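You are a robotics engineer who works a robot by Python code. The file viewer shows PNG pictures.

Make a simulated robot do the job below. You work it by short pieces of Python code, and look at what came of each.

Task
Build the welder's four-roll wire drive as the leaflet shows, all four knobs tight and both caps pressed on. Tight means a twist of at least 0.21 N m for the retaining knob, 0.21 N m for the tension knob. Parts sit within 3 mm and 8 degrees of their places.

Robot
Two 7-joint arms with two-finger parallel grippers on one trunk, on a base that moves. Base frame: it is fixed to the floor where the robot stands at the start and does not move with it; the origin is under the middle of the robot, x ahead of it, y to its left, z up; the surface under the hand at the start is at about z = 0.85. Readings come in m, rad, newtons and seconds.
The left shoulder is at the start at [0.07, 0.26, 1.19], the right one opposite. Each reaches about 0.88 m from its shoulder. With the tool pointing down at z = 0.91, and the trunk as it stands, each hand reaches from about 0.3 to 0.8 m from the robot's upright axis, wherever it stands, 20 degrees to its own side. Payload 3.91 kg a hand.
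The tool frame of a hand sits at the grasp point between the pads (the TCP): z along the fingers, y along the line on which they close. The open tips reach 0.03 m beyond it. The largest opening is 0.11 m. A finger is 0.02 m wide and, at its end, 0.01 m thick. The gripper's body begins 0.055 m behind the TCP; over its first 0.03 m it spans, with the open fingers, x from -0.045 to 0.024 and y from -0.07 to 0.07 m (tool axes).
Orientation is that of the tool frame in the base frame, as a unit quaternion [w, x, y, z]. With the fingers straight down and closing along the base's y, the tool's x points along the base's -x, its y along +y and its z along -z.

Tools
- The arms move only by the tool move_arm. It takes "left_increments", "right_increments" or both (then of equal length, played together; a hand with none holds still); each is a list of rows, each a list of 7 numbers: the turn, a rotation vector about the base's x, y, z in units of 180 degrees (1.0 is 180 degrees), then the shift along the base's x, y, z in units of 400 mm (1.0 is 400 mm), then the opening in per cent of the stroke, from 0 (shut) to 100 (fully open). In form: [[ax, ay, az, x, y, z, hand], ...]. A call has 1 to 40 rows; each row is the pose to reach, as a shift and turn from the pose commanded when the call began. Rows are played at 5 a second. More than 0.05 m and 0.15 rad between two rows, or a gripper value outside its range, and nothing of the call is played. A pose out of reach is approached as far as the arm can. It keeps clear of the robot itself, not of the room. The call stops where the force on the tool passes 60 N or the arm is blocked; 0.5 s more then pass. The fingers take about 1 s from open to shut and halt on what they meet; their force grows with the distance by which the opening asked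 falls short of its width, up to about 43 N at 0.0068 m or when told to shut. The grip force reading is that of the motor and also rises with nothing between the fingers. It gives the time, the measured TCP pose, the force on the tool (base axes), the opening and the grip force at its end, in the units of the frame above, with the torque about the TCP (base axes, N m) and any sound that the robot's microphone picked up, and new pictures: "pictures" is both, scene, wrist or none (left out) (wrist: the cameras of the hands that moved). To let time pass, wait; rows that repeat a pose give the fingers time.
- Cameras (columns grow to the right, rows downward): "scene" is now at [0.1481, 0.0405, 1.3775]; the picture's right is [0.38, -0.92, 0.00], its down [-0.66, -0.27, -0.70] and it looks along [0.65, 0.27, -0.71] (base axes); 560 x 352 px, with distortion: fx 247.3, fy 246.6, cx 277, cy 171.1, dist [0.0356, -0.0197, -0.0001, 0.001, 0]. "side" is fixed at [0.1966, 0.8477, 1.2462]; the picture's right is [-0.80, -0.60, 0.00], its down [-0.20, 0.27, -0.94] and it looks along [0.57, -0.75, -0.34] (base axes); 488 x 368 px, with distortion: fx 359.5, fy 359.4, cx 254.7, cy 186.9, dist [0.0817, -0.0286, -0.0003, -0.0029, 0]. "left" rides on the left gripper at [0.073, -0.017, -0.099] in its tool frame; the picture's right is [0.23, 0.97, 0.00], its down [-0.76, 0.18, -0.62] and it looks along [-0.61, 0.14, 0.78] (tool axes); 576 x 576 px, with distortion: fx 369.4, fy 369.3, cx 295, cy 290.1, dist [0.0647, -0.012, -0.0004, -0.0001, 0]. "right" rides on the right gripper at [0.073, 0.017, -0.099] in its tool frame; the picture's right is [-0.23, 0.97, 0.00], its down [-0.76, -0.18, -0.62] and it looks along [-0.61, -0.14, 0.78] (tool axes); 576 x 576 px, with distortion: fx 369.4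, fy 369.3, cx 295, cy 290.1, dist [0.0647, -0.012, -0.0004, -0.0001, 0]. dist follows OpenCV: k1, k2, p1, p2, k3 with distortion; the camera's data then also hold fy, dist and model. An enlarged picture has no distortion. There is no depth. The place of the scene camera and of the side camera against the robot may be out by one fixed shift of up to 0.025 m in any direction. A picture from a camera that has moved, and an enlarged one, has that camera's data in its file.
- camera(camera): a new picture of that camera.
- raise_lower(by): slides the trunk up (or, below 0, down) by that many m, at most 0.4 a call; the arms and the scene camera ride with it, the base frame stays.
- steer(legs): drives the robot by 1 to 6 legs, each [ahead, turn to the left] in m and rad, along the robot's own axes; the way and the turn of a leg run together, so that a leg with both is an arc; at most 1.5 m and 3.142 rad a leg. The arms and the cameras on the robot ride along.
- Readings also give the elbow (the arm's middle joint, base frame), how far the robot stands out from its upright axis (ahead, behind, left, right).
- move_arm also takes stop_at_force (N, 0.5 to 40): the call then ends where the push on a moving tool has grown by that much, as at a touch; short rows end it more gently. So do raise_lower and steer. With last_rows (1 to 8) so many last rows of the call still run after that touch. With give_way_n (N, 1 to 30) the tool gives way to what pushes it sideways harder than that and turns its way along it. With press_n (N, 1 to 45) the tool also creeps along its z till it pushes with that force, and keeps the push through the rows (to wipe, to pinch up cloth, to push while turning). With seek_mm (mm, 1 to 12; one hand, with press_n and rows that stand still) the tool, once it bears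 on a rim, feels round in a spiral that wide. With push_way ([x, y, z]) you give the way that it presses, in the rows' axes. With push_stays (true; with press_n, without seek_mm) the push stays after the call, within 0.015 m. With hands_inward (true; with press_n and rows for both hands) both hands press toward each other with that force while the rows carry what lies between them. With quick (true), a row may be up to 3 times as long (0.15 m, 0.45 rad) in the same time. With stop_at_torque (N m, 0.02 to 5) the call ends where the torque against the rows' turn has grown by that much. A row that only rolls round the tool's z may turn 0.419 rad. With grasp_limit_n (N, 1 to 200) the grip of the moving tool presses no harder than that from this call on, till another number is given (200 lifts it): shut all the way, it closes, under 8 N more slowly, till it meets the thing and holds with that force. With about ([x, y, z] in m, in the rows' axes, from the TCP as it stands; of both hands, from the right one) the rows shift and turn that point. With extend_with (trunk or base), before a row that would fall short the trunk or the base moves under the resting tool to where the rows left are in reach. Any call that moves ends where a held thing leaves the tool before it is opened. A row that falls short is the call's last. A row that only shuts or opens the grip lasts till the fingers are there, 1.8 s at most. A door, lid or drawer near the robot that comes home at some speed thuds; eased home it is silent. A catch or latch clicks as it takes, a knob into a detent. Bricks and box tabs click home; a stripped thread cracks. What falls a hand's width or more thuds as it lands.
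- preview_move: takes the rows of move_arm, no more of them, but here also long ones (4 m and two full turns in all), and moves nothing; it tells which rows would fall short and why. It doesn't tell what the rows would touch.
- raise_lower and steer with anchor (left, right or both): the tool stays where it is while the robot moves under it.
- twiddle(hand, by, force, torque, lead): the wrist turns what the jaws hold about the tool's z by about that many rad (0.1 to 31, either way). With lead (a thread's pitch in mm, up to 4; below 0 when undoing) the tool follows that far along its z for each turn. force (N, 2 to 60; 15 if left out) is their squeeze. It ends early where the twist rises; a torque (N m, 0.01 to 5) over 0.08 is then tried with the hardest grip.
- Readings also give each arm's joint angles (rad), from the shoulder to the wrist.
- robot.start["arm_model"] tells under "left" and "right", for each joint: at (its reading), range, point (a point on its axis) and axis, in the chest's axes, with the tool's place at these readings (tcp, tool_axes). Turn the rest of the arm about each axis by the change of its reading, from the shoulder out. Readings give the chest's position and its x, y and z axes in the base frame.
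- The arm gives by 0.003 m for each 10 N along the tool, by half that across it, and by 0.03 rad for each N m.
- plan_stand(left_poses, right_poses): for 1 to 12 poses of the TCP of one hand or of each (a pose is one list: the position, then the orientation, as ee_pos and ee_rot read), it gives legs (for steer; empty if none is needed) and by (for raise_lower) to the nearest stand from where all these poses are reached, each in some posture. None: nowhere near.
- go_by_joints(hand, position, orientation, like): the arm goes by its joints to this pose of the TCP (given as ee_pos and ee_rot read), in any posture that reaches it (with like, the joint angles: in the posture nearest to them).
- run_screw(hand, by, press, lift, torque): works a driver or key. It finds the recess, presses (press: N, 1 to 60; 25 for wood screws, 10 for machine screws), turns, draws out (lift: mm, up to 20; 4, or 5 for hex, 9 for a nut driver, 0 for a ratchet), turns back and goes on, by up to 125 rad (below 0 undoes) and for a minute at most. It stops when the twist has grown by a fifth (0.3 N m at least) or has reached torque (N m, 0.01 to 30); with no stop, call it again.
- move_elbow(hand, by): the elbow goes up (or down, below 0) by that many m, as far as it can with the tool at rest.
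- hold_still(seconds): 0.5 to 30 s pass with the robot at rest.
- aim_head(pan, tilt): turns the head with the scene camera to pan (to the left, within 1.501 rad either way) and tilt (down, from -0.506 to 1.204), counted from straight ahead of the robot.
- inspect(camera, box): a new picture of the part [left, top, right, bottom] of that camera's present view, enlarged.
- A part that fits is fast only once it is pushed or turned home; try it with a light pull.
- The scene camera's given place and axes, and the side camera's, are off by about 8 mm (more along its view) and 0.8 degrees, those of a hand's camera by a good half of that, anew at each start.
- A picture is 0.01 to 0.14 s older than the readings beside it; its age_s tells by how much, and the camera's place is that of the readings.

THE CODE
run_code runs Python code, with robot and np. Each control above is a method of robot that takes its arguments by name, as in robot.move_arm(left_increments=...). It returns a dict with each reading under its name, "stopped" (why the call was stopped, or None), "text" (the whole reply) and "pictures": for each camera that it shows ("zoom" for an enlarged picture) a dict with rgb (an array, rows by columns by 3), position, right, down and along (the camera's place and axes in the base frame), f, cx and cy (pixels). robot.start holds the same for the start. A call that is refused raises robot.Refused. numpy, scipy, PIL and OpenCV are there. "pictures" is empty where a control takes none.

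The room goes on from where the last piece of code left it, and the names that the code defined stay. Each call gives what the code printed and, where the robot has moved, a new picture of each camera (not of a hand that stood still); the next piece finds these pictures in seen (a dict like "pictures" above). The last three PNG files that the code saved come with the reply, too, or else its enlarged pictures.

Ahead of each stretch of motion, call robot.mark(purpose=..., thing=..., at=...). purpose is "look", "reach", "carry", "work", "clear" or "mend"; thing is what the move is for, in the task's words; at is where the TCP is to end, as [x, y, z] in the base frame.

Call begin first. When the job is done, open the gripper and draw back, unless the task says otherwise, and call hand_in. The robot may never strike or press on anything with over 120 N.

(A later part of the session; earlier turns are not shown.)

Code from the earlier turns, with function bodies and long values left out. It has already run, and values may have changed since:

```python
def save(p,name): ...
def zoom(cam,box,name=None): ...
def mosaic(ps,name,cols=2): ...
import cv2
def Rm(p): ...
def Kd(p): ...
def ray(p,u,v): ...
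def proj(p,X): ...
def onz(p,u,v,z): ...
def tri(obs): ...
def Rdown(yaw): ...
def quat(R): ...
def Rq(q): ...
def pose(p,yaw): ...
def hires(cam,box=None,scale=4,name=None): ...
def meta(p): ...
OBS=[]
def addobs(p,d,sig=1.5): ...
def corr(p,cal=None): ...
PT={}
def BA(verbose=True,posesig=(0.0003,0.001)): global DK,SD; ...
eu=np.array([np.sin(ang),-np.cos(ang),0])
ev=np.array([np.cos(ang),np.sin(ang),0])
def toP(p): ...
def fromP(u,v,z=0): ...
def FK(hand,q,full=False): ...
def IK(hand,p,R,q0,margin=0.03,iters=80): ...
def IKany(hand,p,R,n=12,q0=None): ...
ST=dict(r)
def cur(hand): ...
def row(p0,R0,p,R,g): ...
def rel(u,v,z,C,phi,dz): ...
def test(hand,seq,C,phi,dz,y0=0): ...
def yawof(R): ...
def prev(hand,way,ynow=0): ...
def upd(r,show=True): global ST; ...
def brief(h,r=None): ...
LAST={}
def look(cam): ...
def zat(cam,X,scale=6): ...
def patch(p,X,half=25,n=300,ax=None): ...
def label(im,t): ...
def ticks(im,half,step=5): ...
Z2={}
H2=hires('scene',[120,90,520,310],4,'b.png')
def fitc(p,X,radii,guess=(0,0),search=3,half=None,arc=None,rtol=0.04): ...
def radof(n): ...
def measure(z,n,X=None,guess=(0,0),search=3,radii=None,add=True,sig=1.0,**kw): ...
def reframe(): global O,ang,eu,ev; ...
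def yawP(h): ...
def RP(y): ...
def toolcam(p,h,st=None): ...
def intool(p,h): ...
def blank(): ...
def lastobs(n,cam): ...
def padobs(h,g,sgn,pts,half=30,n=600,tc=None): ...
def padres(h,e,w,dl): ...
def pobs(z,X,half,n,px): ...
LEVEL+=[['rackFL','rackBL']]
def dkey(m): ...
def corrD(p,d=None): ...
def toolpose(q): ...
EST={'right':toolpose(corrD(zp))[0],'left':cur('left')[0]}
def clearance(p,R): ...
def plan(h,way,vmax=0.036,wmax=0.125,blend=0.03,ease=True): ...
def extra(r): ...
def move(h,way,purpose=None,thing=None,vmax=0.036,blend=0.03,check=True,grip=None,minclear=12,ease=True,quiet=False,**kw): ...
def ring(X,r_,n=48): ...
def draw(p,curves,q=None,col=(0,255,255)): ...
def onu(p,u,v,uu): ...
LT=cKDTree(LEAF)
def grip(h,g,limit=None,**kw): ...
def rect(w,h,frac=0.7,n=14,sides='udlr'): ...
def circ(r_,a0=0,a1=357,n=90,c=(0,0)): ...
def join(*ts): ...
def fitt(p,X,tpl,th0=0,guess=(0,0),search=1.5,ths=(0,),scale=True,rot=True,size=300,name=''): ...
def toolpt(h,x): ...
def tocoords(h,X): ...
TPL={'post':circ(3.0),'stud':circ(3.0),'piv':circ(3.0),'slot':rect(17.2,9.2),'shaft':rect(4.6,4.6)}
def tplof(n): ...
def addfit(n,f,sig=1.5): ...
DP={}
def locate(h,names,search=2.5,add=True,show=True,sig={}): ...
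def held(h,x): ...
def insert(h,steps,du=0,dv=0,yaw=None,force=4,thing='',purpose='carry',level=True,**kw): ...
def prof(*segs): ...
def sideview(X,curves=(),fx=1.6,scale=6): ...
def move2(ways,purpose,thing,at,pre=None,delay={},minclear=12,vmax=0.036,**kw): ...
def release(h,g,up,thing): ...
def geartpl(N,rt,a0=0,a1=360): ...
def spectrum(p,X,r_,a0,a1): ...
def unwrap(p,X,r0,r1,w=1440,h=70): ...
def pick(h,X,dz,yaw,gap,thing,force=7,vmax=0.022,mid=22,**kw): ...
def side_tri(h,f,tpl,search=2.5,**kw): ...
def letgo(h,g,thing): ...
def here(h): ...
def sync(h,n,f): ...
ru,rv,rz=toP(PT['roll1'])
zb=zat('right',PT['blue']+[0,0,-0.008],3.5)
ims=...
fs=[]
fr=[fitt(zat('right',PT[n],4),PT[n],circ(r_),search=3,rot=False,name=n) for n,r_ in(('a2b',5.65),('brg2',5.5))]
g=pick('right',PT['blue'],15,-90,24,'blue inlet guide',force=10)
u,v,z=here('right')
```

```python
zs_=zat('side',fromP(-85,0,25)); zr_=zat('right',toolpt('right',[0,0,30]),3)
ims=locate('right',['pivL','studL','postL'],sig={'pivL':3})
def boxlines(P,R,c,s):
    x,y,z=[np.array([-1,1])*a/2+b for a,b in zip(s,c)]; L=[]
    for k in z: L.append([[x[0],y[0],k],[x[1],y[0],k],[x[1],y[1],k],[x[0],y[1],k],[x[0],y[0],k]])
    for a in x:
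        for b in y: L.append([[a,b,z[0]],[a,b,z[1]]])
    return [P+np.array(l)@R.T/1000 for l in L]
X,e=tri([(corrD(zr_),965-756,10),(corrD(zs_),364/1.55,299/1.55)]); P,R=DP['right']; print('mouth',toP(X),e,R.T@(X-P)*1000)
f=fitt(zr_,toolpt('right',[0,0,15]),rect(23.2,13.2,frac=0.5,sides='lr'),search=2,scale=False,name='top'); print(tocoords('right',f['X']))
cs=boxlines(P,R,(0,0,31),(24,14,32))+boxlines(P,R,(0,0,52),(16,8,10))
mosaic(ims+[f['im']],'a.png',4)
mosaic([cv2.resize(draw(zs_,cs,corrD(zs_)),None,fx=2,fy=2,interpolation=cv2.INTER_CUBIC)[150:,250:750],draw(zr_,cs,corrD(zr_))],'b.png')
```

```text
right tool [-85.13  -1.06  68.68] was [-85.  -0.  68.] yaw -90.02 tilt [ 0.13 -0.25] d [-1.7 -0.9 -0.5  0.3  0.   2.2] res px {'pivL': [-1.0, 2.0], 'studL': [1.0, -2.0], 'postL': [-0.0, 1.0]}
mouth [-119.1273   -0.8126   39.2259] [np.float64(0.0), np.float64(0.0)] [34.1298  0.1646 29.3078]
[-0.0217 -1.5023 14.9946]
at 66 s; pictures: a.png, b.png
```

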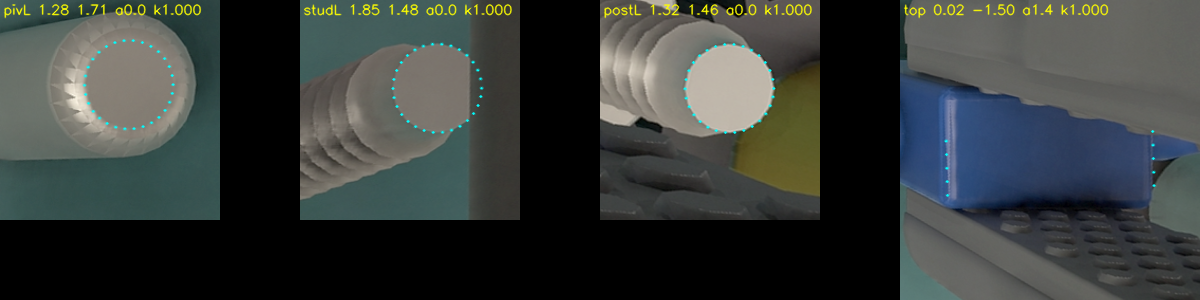

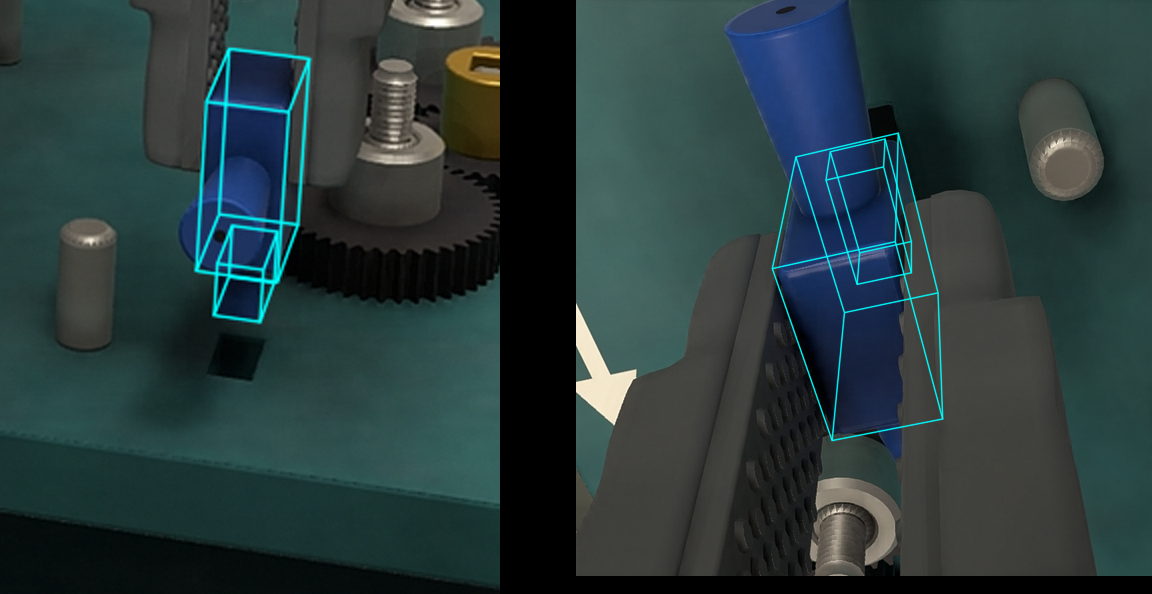

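```python
def aimfor(h,x,target,yaw):
    """sideways correction that brings the held point x (tool mm) over target once the tool is level at this yaw"""
    P,R=DP[h]; d=toP(target)-toP(P+RP(yaw)@np.array(x)/1000); print('corr',d[:2].round(2),'drop',round(-d[2],2)); return dict(du=d[0],dv=d[1],yaw=yaw)
insert('right',prof((1.5,1.5),(9.5,4),(14,1.5),(20,3),(23.5,1)),thing='blue inlet guide',force=5,**aimfor('right',[0.1,0.1,57],PT['slotL'],-90))
mosaic([sideview(fromP(-85,0,15),fx=1.3)],'a.png',1)
```

```text
corr [0.32 0.9 ] drop 11.64
right P [-84.62  -0.14  46.14] yawP -89.89 tilt [0.04 0.25] F [-3.1, -1.3, 0.0] T [-0.05, 0.14, -0.01] gap 0.0131 grip 12.3 
   q [1.723, -0.408, -1.822, 1.813, -1.229, 0.061, -0.937] elb [117.  99. 388.] chest [0.2463, 0.0387, 1.2501] stop stopped in row 12 (right hand): the force on the tool changed by as much as was asked; the commanded pose now lies on the row's line, as far along as the tool got t 68.8
   est [-84.8   -0.15  46.14]
   >> ["stopped in row 12 (right hand): the force on the tool changed by as much as was asked; the commanded pose now lies on the row's line, as far along as the tool got"]
at 69 s; pictures: scene, right, side, a.png
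```

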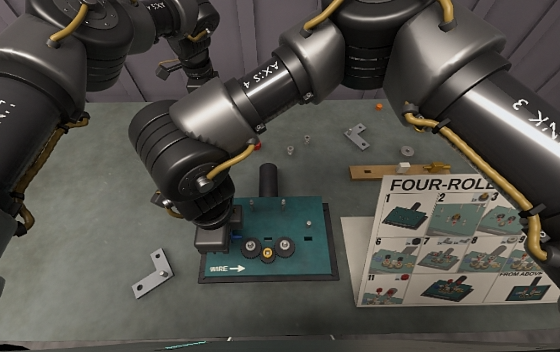

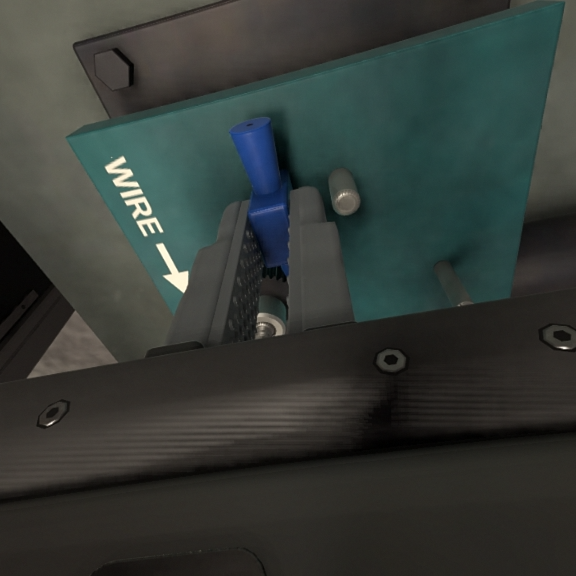

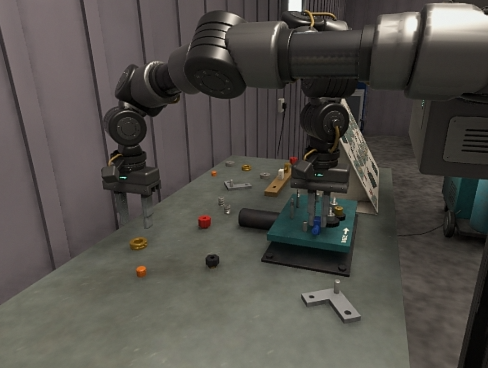

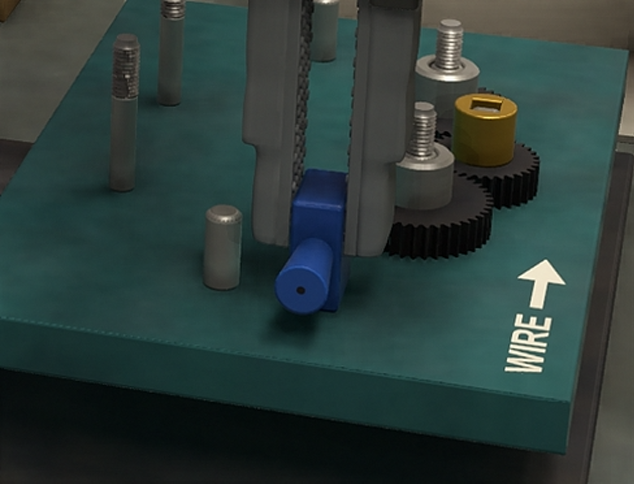

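```python
letgo('right',20,'blue inlet guide'); u,v,z=here('right')
PT['white']=fromP(349.9,189.8,-7.7); PT['brass']=fromP(434.9,189.8,-7.7)
move('right',[(u,v,98,-90,None),(130,150,100,-90,24),(349.9,189.8,55,-90,24)],'reach','white middle guide')
look('right'); zb=zat('right',PT['white']+[0,0,-0.004],4)
TPL['white']=TPL['brass']=rect(23.2,13.3)
f=fitt(zb,PT['white'],TPL['white'],search=3,name='white',scale=False,size=500); print(tocoords('right',f['X']))
mosaic([f['im'],zb],'a.png')
```

```text
right open 0.0199 [-1.0, -0.4, -0.9] None
right P [349.12 191.97  54.54] yawP -89.82 tilt [-0.15  0.39] F [-0.5, 0.0, 0.4] T [-0.01, 0.01, 0.07] gap 0.0243 grip 0.1 
   q [1.85, 0.703, -2.133, 1.88, -1.154, 0.094, -2.021] elb [519.  62. 416.] chest [0.247, 0.039, 1.2504] stop None t 73.6
   est [349.9 189.8  55. ] rows 18 clear [ 44. 255.]
[-1.3019 -1.1994 63.7851]
at 74 s; pictures: scene, right, side, a.png
```

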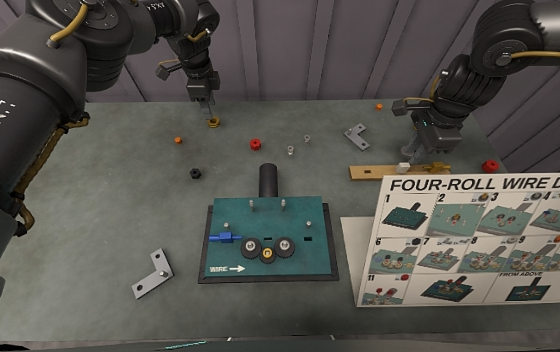

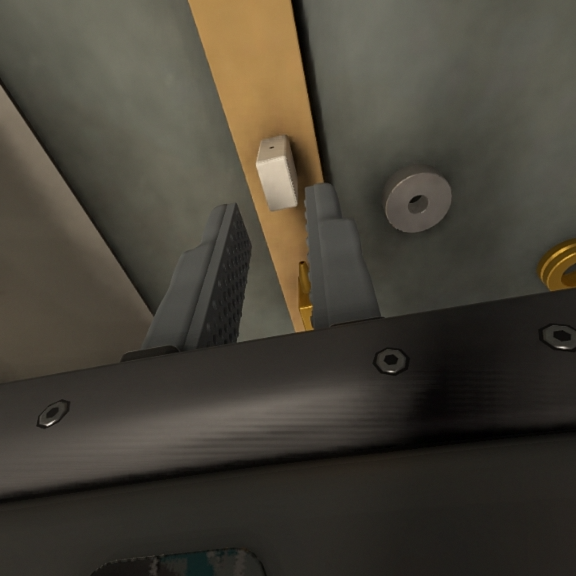

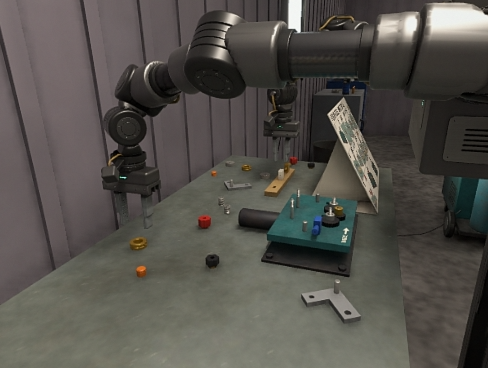

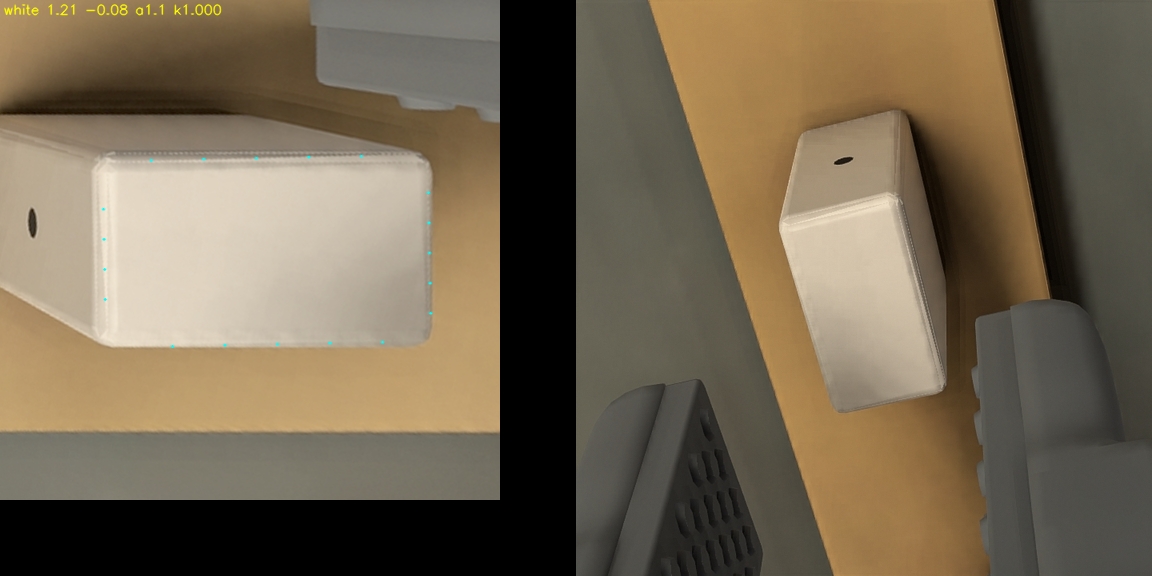

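```python
sync('right','white',f)
f2=fitt(zat('right',PT['brg2'],4),PT['brg2'],join(circ(5.6),circ(17)),search=3,rot=False,name='brg2'); addfit('brg2',f2,2.5); addfit('white',f,2.5)
g=pick('right',PT['white'],15,-90,23,'white middle guide',force=10); assert 11<g<15
u,v,z=here('right')
move('right',[(u,v,z+20,-90,None)],'carry','white middle guide',vmax=0.012,quiet=True,ease=False)
move('right',[(u-15,v,80,-90,None),(140,150,118,-90,None),(8,6,118,-90,None),(0,0,63,-90,None)],'carry','white middle guide')
ims=locate('right',['postL','studL','studR'])
zs_=zat('side',fromP(0,0,25)) if look('side') else None; zr_=zat('right',toolpt('right',[0,0,25]),4); P,R=DP['right']
f=fitt(zr_,toolpt('right',[0,0,15]),rect(23.2,13.2,frac=0.5,sides='lr'),search=2,scale=False,rot=False,name='top',size=220); x=tocoords('right',f['X']); print(x)
cs=boxlines(P,R,(x[0],0.1,31),(24,14,32))+boxlines(P,R,(x[0],0.1,52),(16,8,10))
mosaic(ims+[f['im'],cv2.resize(f2['im'],(220,220))],'a.png',5)
mosaic([cv2.resize(draw(zs_,cs,corrD(zs_)),None,fx=2,fy=2,interpolation=cv2.INTER_CUBIC)[100:680,250:750],draw(zr_,cs,corrD(zr_))],'b.png')
```

```text
sync [348.48 191.36  56.07]
right gap 0.0136 grip 6.3 F [-0.5, 0.1, 0.0] stop None
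right P [ 1.61 -0.88 62.84] yawP -89.98 tilt [0. 0.] F [-0.3, -0.4, -0.5] T [0.0, -0.02, 0.02] gap 0.0136 grip 6.5 
   q [1.81, -0.22, -1.847, 2.136, -1.169, 0.026, -0.822] elb [184. 122. 417.] chest [0.247, 0.0382, 1.2485] stop None t 81.2
   est [ 0.  0. 63.] rows 17 clear [ 32. 255.]
right tool [ 1.62 -0.12 63.5 ] was [ 0.  0. 63.] yaw -89.93 tilt [-0.11  0.03] d [ 1.   0.6 -0.1  0.2 -0.2  0.1] res px {'postL': [0.0, 0.0], 'studL': [0.0, -0.0], 'studR': [-0.0, 0.0]}
[-0.0538 -1.8058 15.0035]
at 81 s; pictures: scene, right, side, a.png, b.png
```

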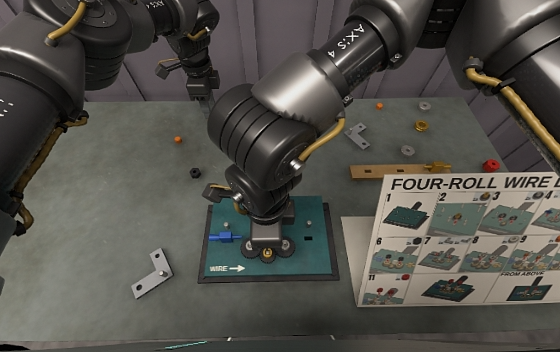

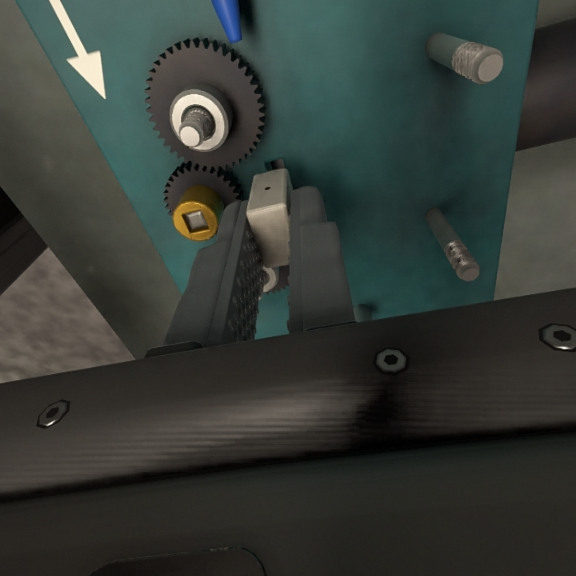

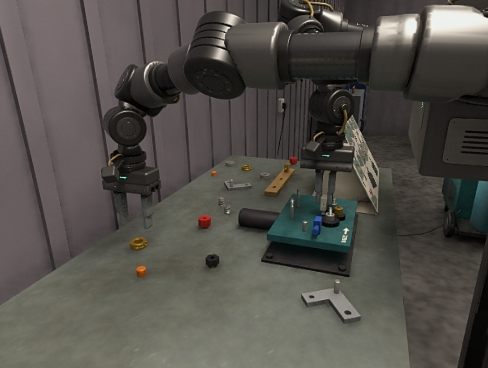

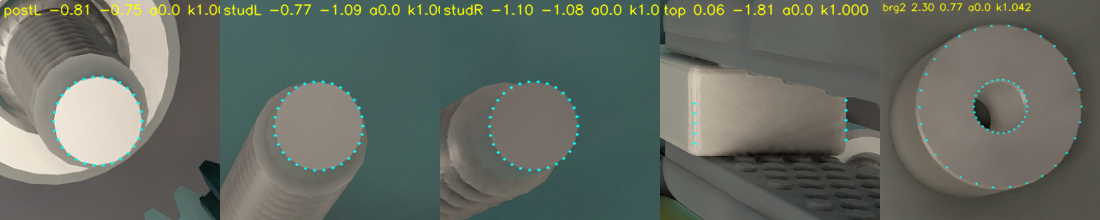

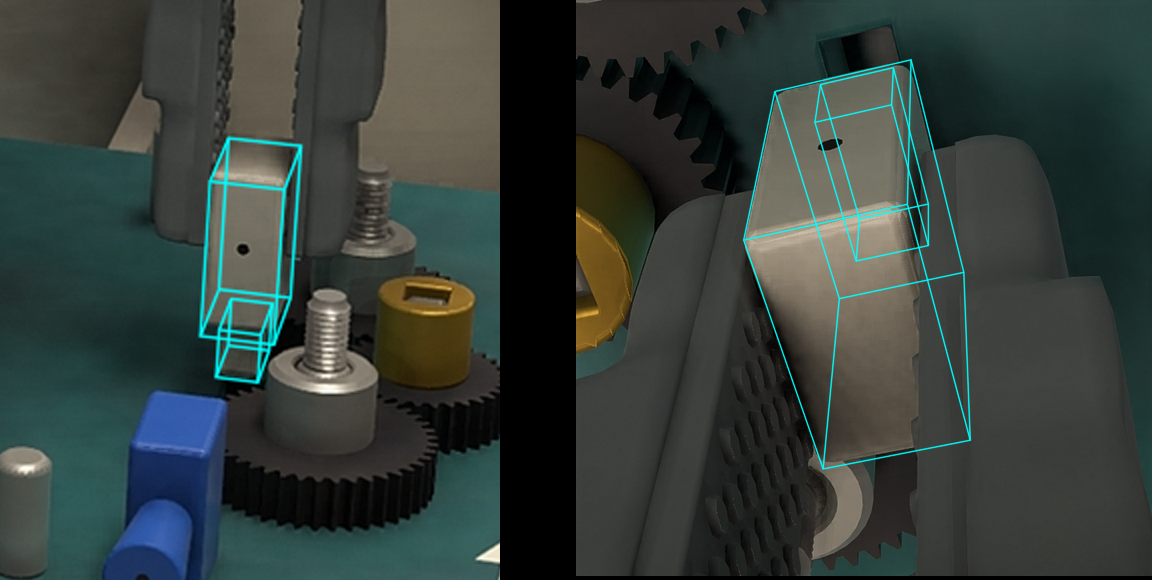

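```python
insert('right',prof((1,1),(4.5,3.5),(9,1.5),(15,3),(18.5,1)),thing='white middle guide',force=5,**aimfor('right',[x[0],0.1,57],PT['slotC'],-90))
mosaic([sideview(fromP(0,0,15),fx=1.3)],'a.png',1)
```

```text
corr [-1.67  0.02] drop 6.5
right P [-0.66  1.14 56.44] yawP -89.98 tilt [0. 0.] F [0.2, -0.1, -0.2] T [-0.02, -0.01, 0.03] gap 0.0136 grip 5.9 
   q [1.792, -0.227, -1.861, 2.122, -1.168, 0.01, -0.834] elb [177. 119. 416.] chest [0.2471, 0.038, 1.2484] stop stopped in row 7 (right hand): the force on the tool changed by as much as was asked; the commanded pose now lies on the row's line, as far along as the tool got t 83.0
   est [-0.05 -0.1  56.44]
   >> ["stopped in row 7 (right hand): the force on the tool changed by as much as was asked; the commanded pose now lies on the row's line, as far along as the tool got"]
at 83 s; pictures: scene, right, side, a.png
```

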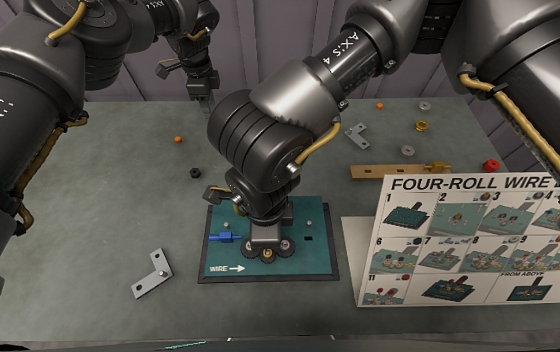

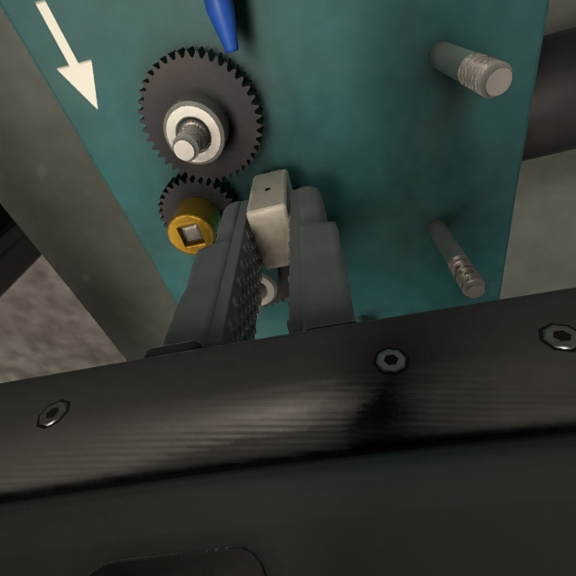

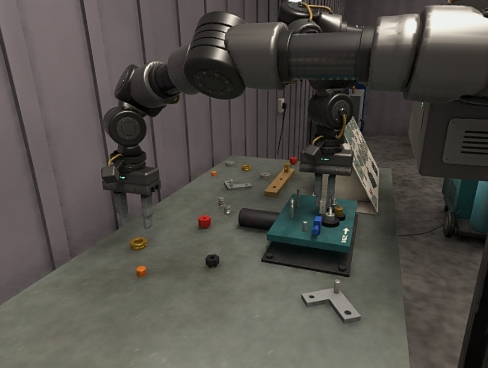

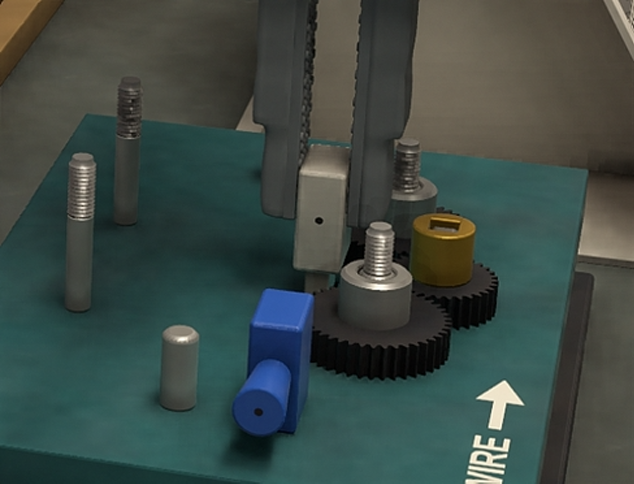

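```python
ims=locate('right',['postL','studL','studR'])
look('side'); zs_=zat('side',fromP(0,0,15)); zr_=zat('right',toolpt('right',[10,0,35]),6); P,R=DP['right']
f=fitt(zat('right',toolpt('right',[0,0,15]),4),toolpt('right',[0,0,15]),rect(23.2,13.2,frac=0.5,sides='lr'),search=2,scale=False,rot=False,name='top',size=220); x2=tocoords('right',f['X']); print(x2,held('right',[x2[0],0.1,57]))
cs=boxlines(P,R,(x[0],0.1,31),(24,14,32))[:2]+boxlines(P,R,(x[0],0.1,52),(16,8,10))[1:2]
big=lambda z,c,k: draw(dict(z,rgb=cv2.resize(z['rgb'],None,fx=k,fy=k,interpolation=cv2.INTER_CUBIC),f=z['f']*k,cx=(z['cx']+.5)*k-.5,cy=(z['cy']+.5)*k-.5),c,dict(corrD(z),f=z['f']*k,cx=(z['cx']+.5)*k-.5,cy=(z['cy']+.5)*k-.5))
mosaic([big(zs_,cs,4)[380:1080,700:1250],big(zs_,[],4)[380:1080,700:1250],draw(zr_,cs,corrD(zr_))],'b.png',3)
```

```text
right tool [ 0.07  0.7  55.63] was [-0.05 -0.1  56.44] yaw -89.88 tilt [-0.09  0.17] d [ 1.3 -1.1  1.   0.8 -0.8  0.2] res px {'postL': [1.0, 0.0], 'studL': [-1.0, -1.0], 'studR': [-0.0, 1.0]}
[-0.4107 -1.9565 15.0023] [ 0.3175  0.7079 -1.37  ]
at 83 s; pictures: b.png
```

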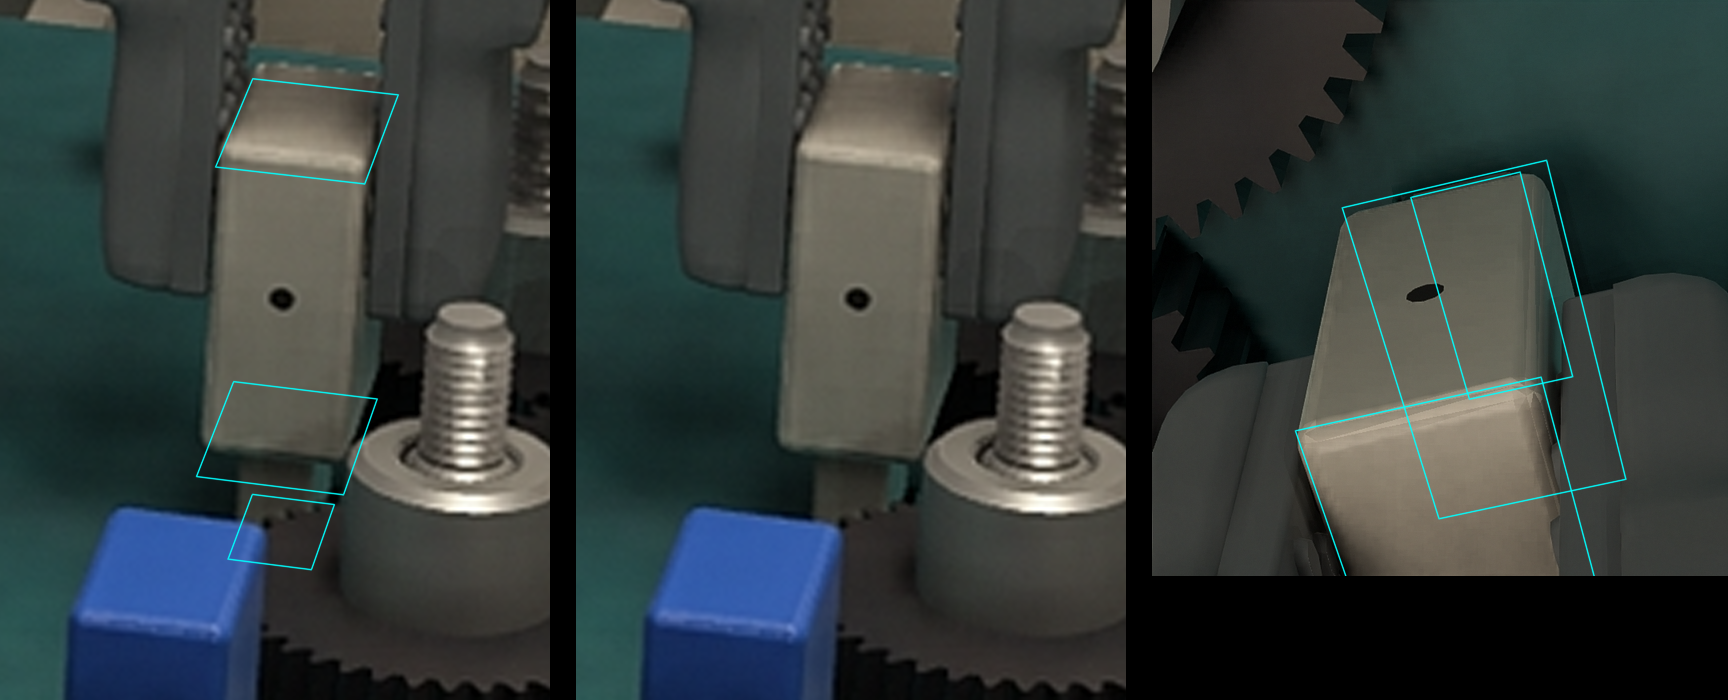

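```python
insert('right',[-0.3,-0.3]+prof((3,1),(9,3),(12.5,1)),du=-0.35,dv=-0.65,yaw=-90,thing='white middle guide',force=5,purpose='mend')
ims=locate('right',['postL','studL','studR'])
mosaic([sideview(fromP(0,0,15),fx=1.3)],'a.png',1)
```

```text
right P [ 0.   -0.03 45.34] yawP -89.89 tilt [-0.19  0.13] F [-0.3, -2.7, 0.7] T [-0.06, -0.04, 0.0] gap 0.0135 grip 11.6 
   q [1.768, -0.237, -1.883, 2.107, -1.168, -0.01, -0.841] elb [177. 120. 403.] chest [0.2476, 0.0389, 1.2474] stop None t 85.5
   est [-0.28  0.05 43.13]
right tool [ 0.15  0.04 45.52] was [-0.28  0.05 43.13] yaw -89.91 tilt [-0.01 -0.66] d [ 0.4 -1.4 -0.8  9.7 -4.3 -1.3] res px {'postL': [1.0, -2.0], 'studL': [-5.0, -1.0], 'studR': [7.0, 30.0]}
at 86 s; pictures: scene, right, side, a.png
```

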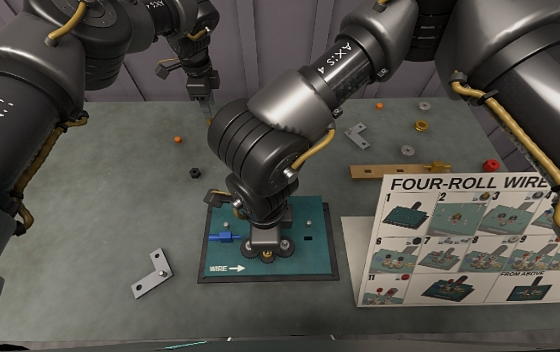

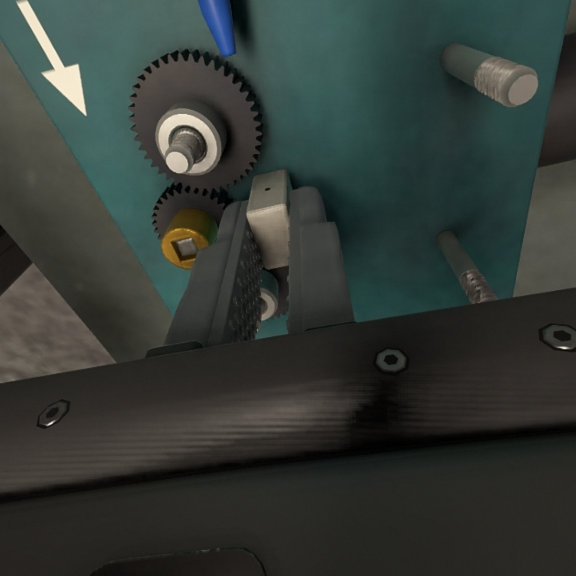

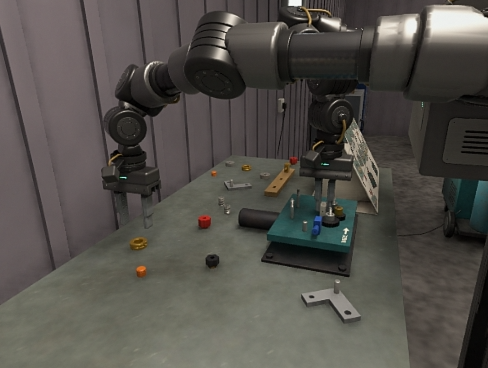

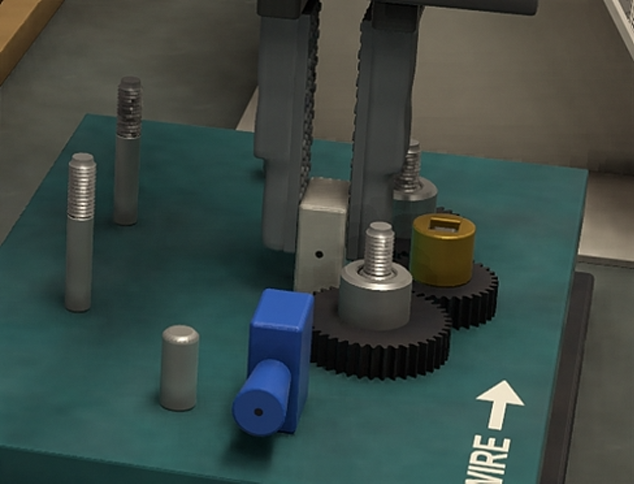

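```python
def dropobs(h,names): OBS[:]=[o for o in OBS if not(o[0] in names and dkey(o[1])==dkey(LAST[h]))]
dropobs('right',['studR','studL','postL'])
letgo('right',20,'white middle guide'); u,v,z=here('right')
move('right',[(u,v,98,-90,None),(150,150,100,-90,24),(434.9,189.8,55,-90,24)],'reach','brass outlet guide')
look('right'); zb=zat('right',PT['brass']+[0,0,-0.004],4)
f=fitt(zb,PT['brass'],TPL['brass'],search=3,name='brass',scale=False,size=400); print(tocoords('right',f['X']))
f2=fitt(zat('right',PT['blk2'],6),PT['blk2'],circ(4.4),search=5,rot=False,name='blk2',size=400)
look('side'); zs_=zat('side',fromP(-40,0,20)); Rp=np.c_[eu,ev,[0,0,1]]
cs=boxlines(fromP(0,0,0),Rp,(0,0,15.75),(24,14,31.5))[:2]+boxlines(fromP(-85,0,0),Rp,(0,0,15.75),(24,14,31.5))[:2]
mosaic([f['im'],f2['im'],big(zs_,cs,2.5)[250:700,400:850]],'a.png',3)
```

```text
right open 0.0203 [-0.7, -0.2, 0.6] None
right P [433.42 188.28  51.84] yawP -90.14 tilt [-0.03  0.16] F [-0.9, -0.4, -0.1] T [0.02, 0.01, -0.03] gap 0.0247 grip 0.0 
   q [1.89, 0.869, -2.201, 1.81, -1.152, 0.113, -2.251] elb [568.  17. 410.] chest [0.2468, 0.0382, 1.2489] stop None t 90.3
   est [434.9 189.8  55. ] rows 18 clear [ 24. 255.]
[-2.1176  1.2185 60.7279]
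at 90 s; pictures: scene, right, side, a.png
```

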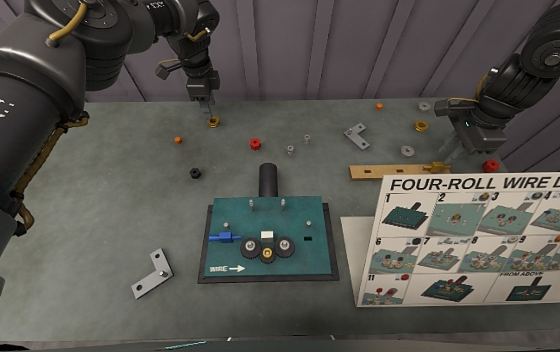

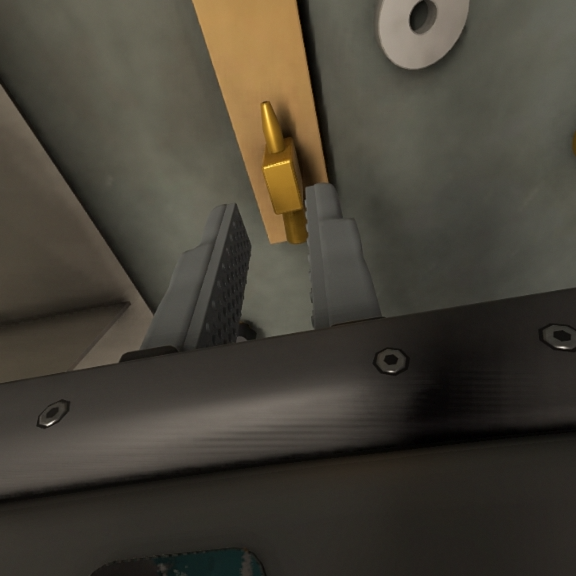

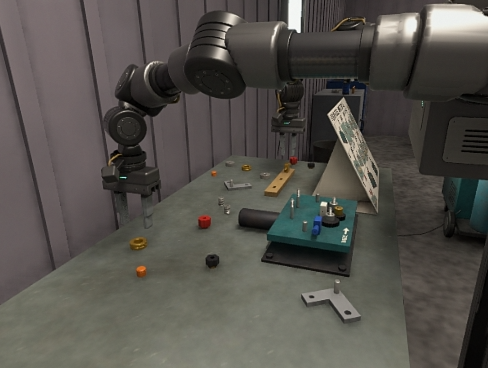

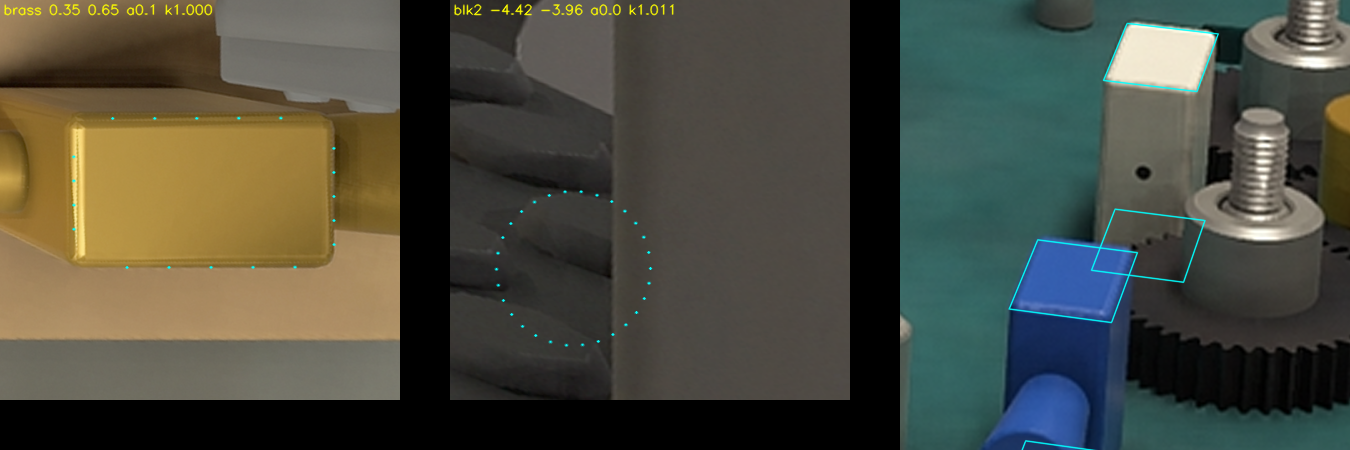

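```python
print('brace 2',toP(onz(corr(LAST['right']),130,303,PT['foot'][2])))
def armclear(h):
    _,_,pts,_=FK(h,ST[h+'_joint angles'],True); Rc=np.array(ST['chest axes']).T; W=np.array([toP(Rc@p+ST['chest position']) for p in pts])
    L=np.vstack([np.linspace(W[a],W[b],15) for a,b in((1,3),(3,4),(4,5))]); d=LT.query(L)[0]; return np.array([d[:15].min(),d[15:30].min(),d[30:].min()]).round(0)
sync('right','brass',f); addfit('brass',f,2.5)
g=pick('right',PT['brass'],15,-90,23,'brass outlet guide',force=10); assert 11<g<15
print('arm axis to leaflet',armclear('right'))
u,v,z=here('right')
move('right',[(u,v,z+20,-90,None)],'carry','brass outlet guide',vmax=0.012,quiet=True,ease=False)
move('right',[(u-15,v,75,-90,None),(150,165,100,-90,None),(85,70,100,-90,None),(85,4,95,-90,None),(85,0,63,-90,None)],'carry','brass outlet guide')
print('arm axis to leaflet',armclear('right'))
ims=locate('right',['postR','studR','pivR'],sig={'pivR':3})
look('side'); zs_=zat('side',fromP(85,0,25)); zr_=zat('right',toolpt('right',[0,0,25]),4); P,R=DP['right']
f=fitt(zr_,toolpt('right',[0,0,15]),rect(23.2,13.2,frac=0.5,sides='lr'),search=2,scale=False,rot=False,name='top',size=220); x=tocoords('right',f['X']); print(x)
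cs=boxlines(P,R,(x[0],0.1,30.75),(24,14,31.5))[:2]+boxlines(P,R,(x[0],0.1,52),(16,8,10))[1:2]
mosaic(ims+[f['im']],'a.png',5)
mosaic([big(zs_,cs,2)[100:680,250:750],draw(zr_,cs,corrD(zr_))],'b.png')
```

```text
brace 2 [512.3     57.4658 -52.3102]
sync [432.89 188.65  53.03]
right gap 0.0137 grip 12.4 F [0.6, -0.3, 0.0] stop None
arm axis to leaflet [162. 138. 165.]
right P [86.58  0.58 61.84] yawP -89.98 tilt [-0.13 -0.19] F [-0.6, -0.1, -1.7] T [0.03, 0.0, 0.0] gap 0.0137 grip 12.0 
   q [1.789, -0.017, -1.845, 2.377, -1.225, -0.045, -0.794] elb [255. 135. 412.] chest [0.2472, 0.0379, 1.2422] stop None t 97.8
   est [85. -0. 63.] rows 17 clear [ 24. 255.]
arm axis to leaflet [174. 145. 100.]
right tool [87.5  -0.42 60.95] was [85. -0. 63.] yaw -89.96 tilt [ 0.23 -0.06] d [-1.5 -1.1  2.7 -0.6 -0.7  1.5] res px {'postR': [-0.0, 1.0], 'pivR': [1.0, -5.0]}
[ 1.1585 -1.6845 14.9907]
at 98 s; pictures: scene, right, side, a.png, b.png
```

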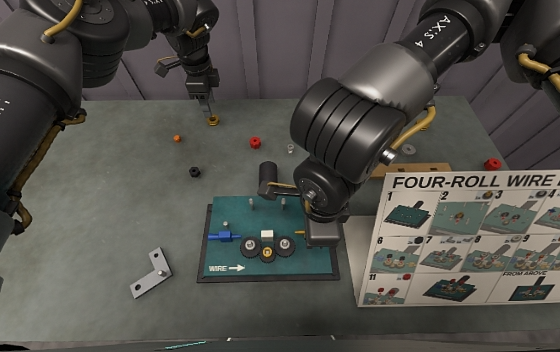

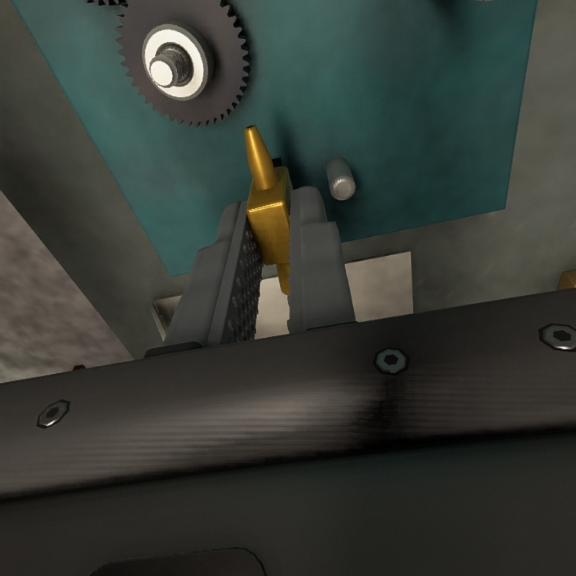

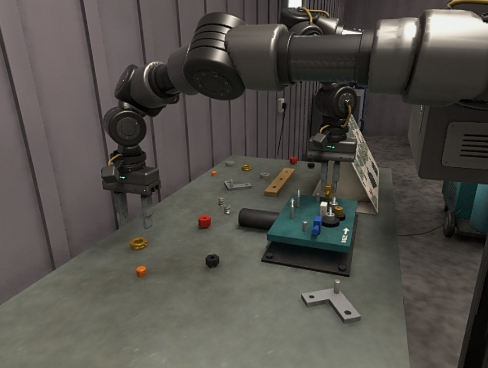

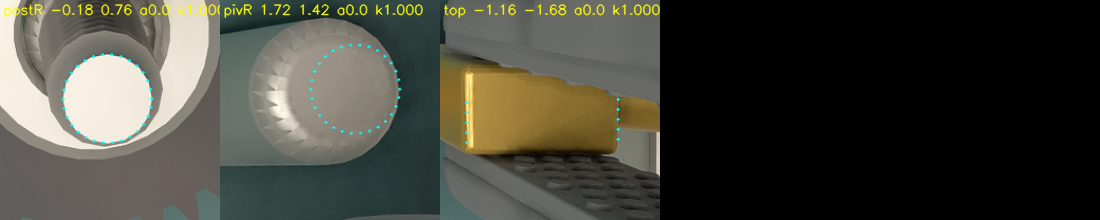

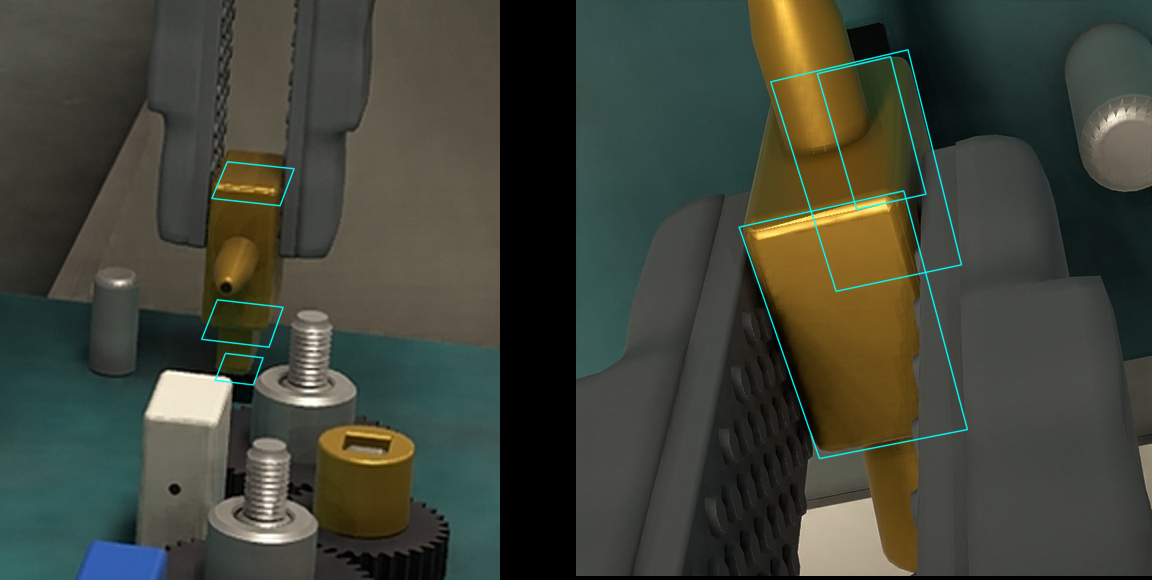

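```python
dropobs('right',['pivR','postR'])
def corner(su,sv,L=7):
    t=np.linspace(1,L,14); return np.array([(-su*a,0) for a in t]+[(0,-sv*a) for a in t]),np.array([(0,1.)]*14+[(1.,0)]*14)
TPL.update(cBR=corner(1,1),cFR=corner(1,-1),cBL=corner(-1,1),cFL=corner(-1,-1))
EST['right']=fromP(85,0,63)
ims=locate('right',['postR','cBR','cFR','foot'][:3],sig={'cBR':2,'cFR':2})
P,R=DP['right']
Xt,e=tri([(corrD(zs_),(227+250)/2,(287+100)/2),(corrD(zat('right',toolpt('right',[34,0,29]),6)),0,0)]) if False else (None,None)
zt=zat('right',toolpt('right',[32,0,29]),6)
cs=boxlines(P,R,(x[0],0.1,30.75),(24,14,31.5))[:2]+boxlines(P,R,(x[0],0.1,52),(16,8,10))[1:2]
mosaic(ims,'a.png',5)
mosaic([big(zs_,cs,3)[300:880,500:1000],zt],'b.png')
```

```text
right tool [87.42 -0.03 62.74] was [85. -0. 63.] yaw -90.09 tilt [ 0.21 -0.15] d [-1.  -0.4  1.2  1.2  0.8 -0.2] res px {'postR': [0.0, -1.0], 'cBR': [-1.0, 1.0], 'cFR': [1.0, 1.0]}
at 98 s; pictures: a.png, b.png
```

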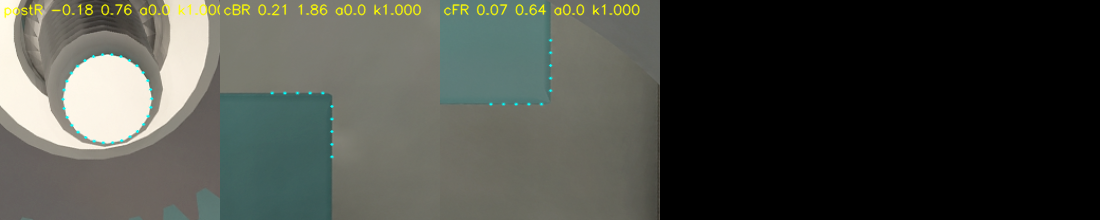

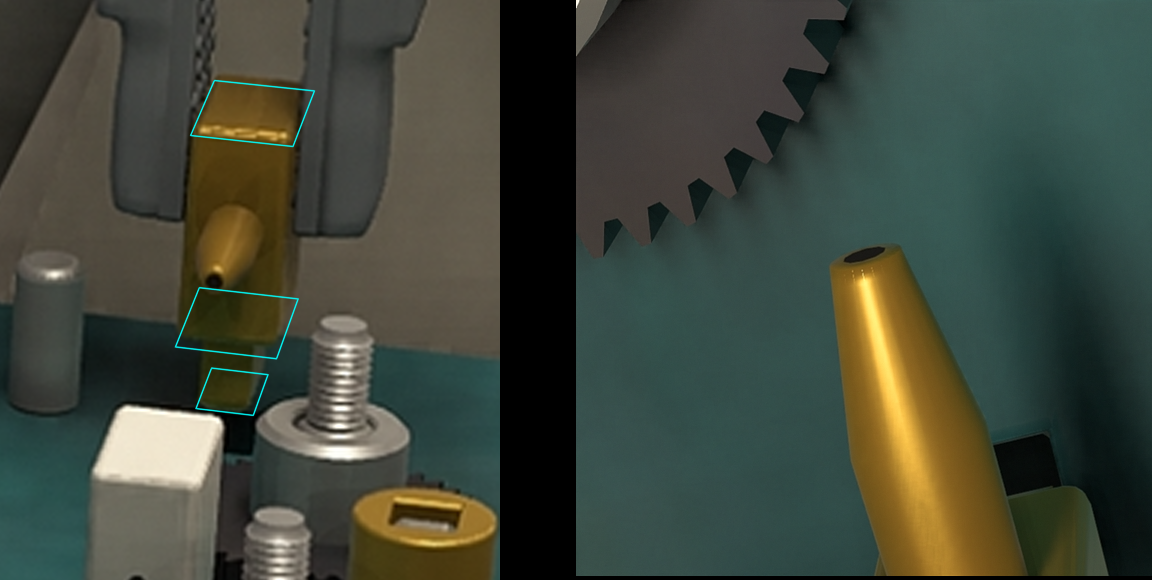

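```python
X,e=tri([(corrD(zt),864-576,255),(corrD(zs_),(715.5)/3-.5,(581.5)/3-.5)]); t=R.T@(X-P)*1000; print('tip',t,e)
ztop=t[2]-14.3; f=fitt(zr_,toolpt('right',[1,0,ztop]),rect(23.2,13.2,frac=0.5,sides='lr'),search=2,scale=False,rot=False,name='top',size=220); x=tocoords('right',f['X']); print(x)
xb=[x[0],0.1,ztop+42]
a_=aimfor('right',xb,PT['slotR'],-90); drop=held('right',xb)[2]
insert('right',[1,drop-2,drop-1.2],thing='brass outlet guide',force=None,**a_)
ims=locate('right',['postR','cBR','cFR'],sig={'cBR':2,'cFR':2})
drop=held('right',xb)[2]
insert('right',[0.2]+prof((drop+2,1),(drop+8.5,3.2),(drop+12,1)),thing='brass outlet guide',force=5,**aimfor('right',xb,PT['slotR'],-90))
mosaic([sideview(fromP(85,0,15),fx=1.3)],'a.png',1)
```

```text
tip [33.7109  0.1369 28.2283] [np.float64(0.1), np.float64(0.1)]
[ 1.8034  1.2113 13.9323]
corr [-0.6  -0.23] drop 6.74
right P [84.94  0.4  57.24] yawP -90.05 tilt [-0.21  0.29] F [-0.4, 1.0, -1.7] T [-0.02, 0.0, 0.0] gap 0.0137 grip 12.4 
   q [1.772, -0.017, -1.854, 2.363, -1.223, -0.051, -0.808] elb [257. 135. 404.] chest [0.247, 0.0384, 1.2422] stop None t 98.6
   est [86.81 -0.25 57.13]
right tool [85.35  0.25 57.78] was [86.81 -0.25 57.13] yaw -90.13 tilt [-0.4  -0.07] d [-0.3  0.4  0.8  1.5  0.7 -1. ] res px {'postR': [-0.0, -1.0], 'cBR': [-1.0, 1.0], 'cFR': [2.0, 1.0]}
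corr [ 1.47 -0.5 ] drop 1.78
right P [86.74 -0.21 45.84] yawP -89.57 tilt [ 0.09 -0.07] F [-0.9, 3.3, 0.4] T [0.12, 0.05, 0.0] gap 0.0137 grip 12.6 
   q [1.744, -0.021, -1.876, 2.361, -1.229, -0.094, -0.819] elb [257. 138. 393.] chest [0.2467, 0.0385, 1.2422] stop stopped in row 11 (right hand): the force on the tool changed by as much as was asked; the commanded pose now lies on the row's line, as far along as the tool got t 101.2
   est [86.81 -0.25 45.84]
   >> ["stopped in row 11 (right hand): the force on the tool changed by as much as was asked; the commanded pose now lies on the row's line, as far along as the tool got"]
at 101 s; pictures: scene, right, side, a.png
```

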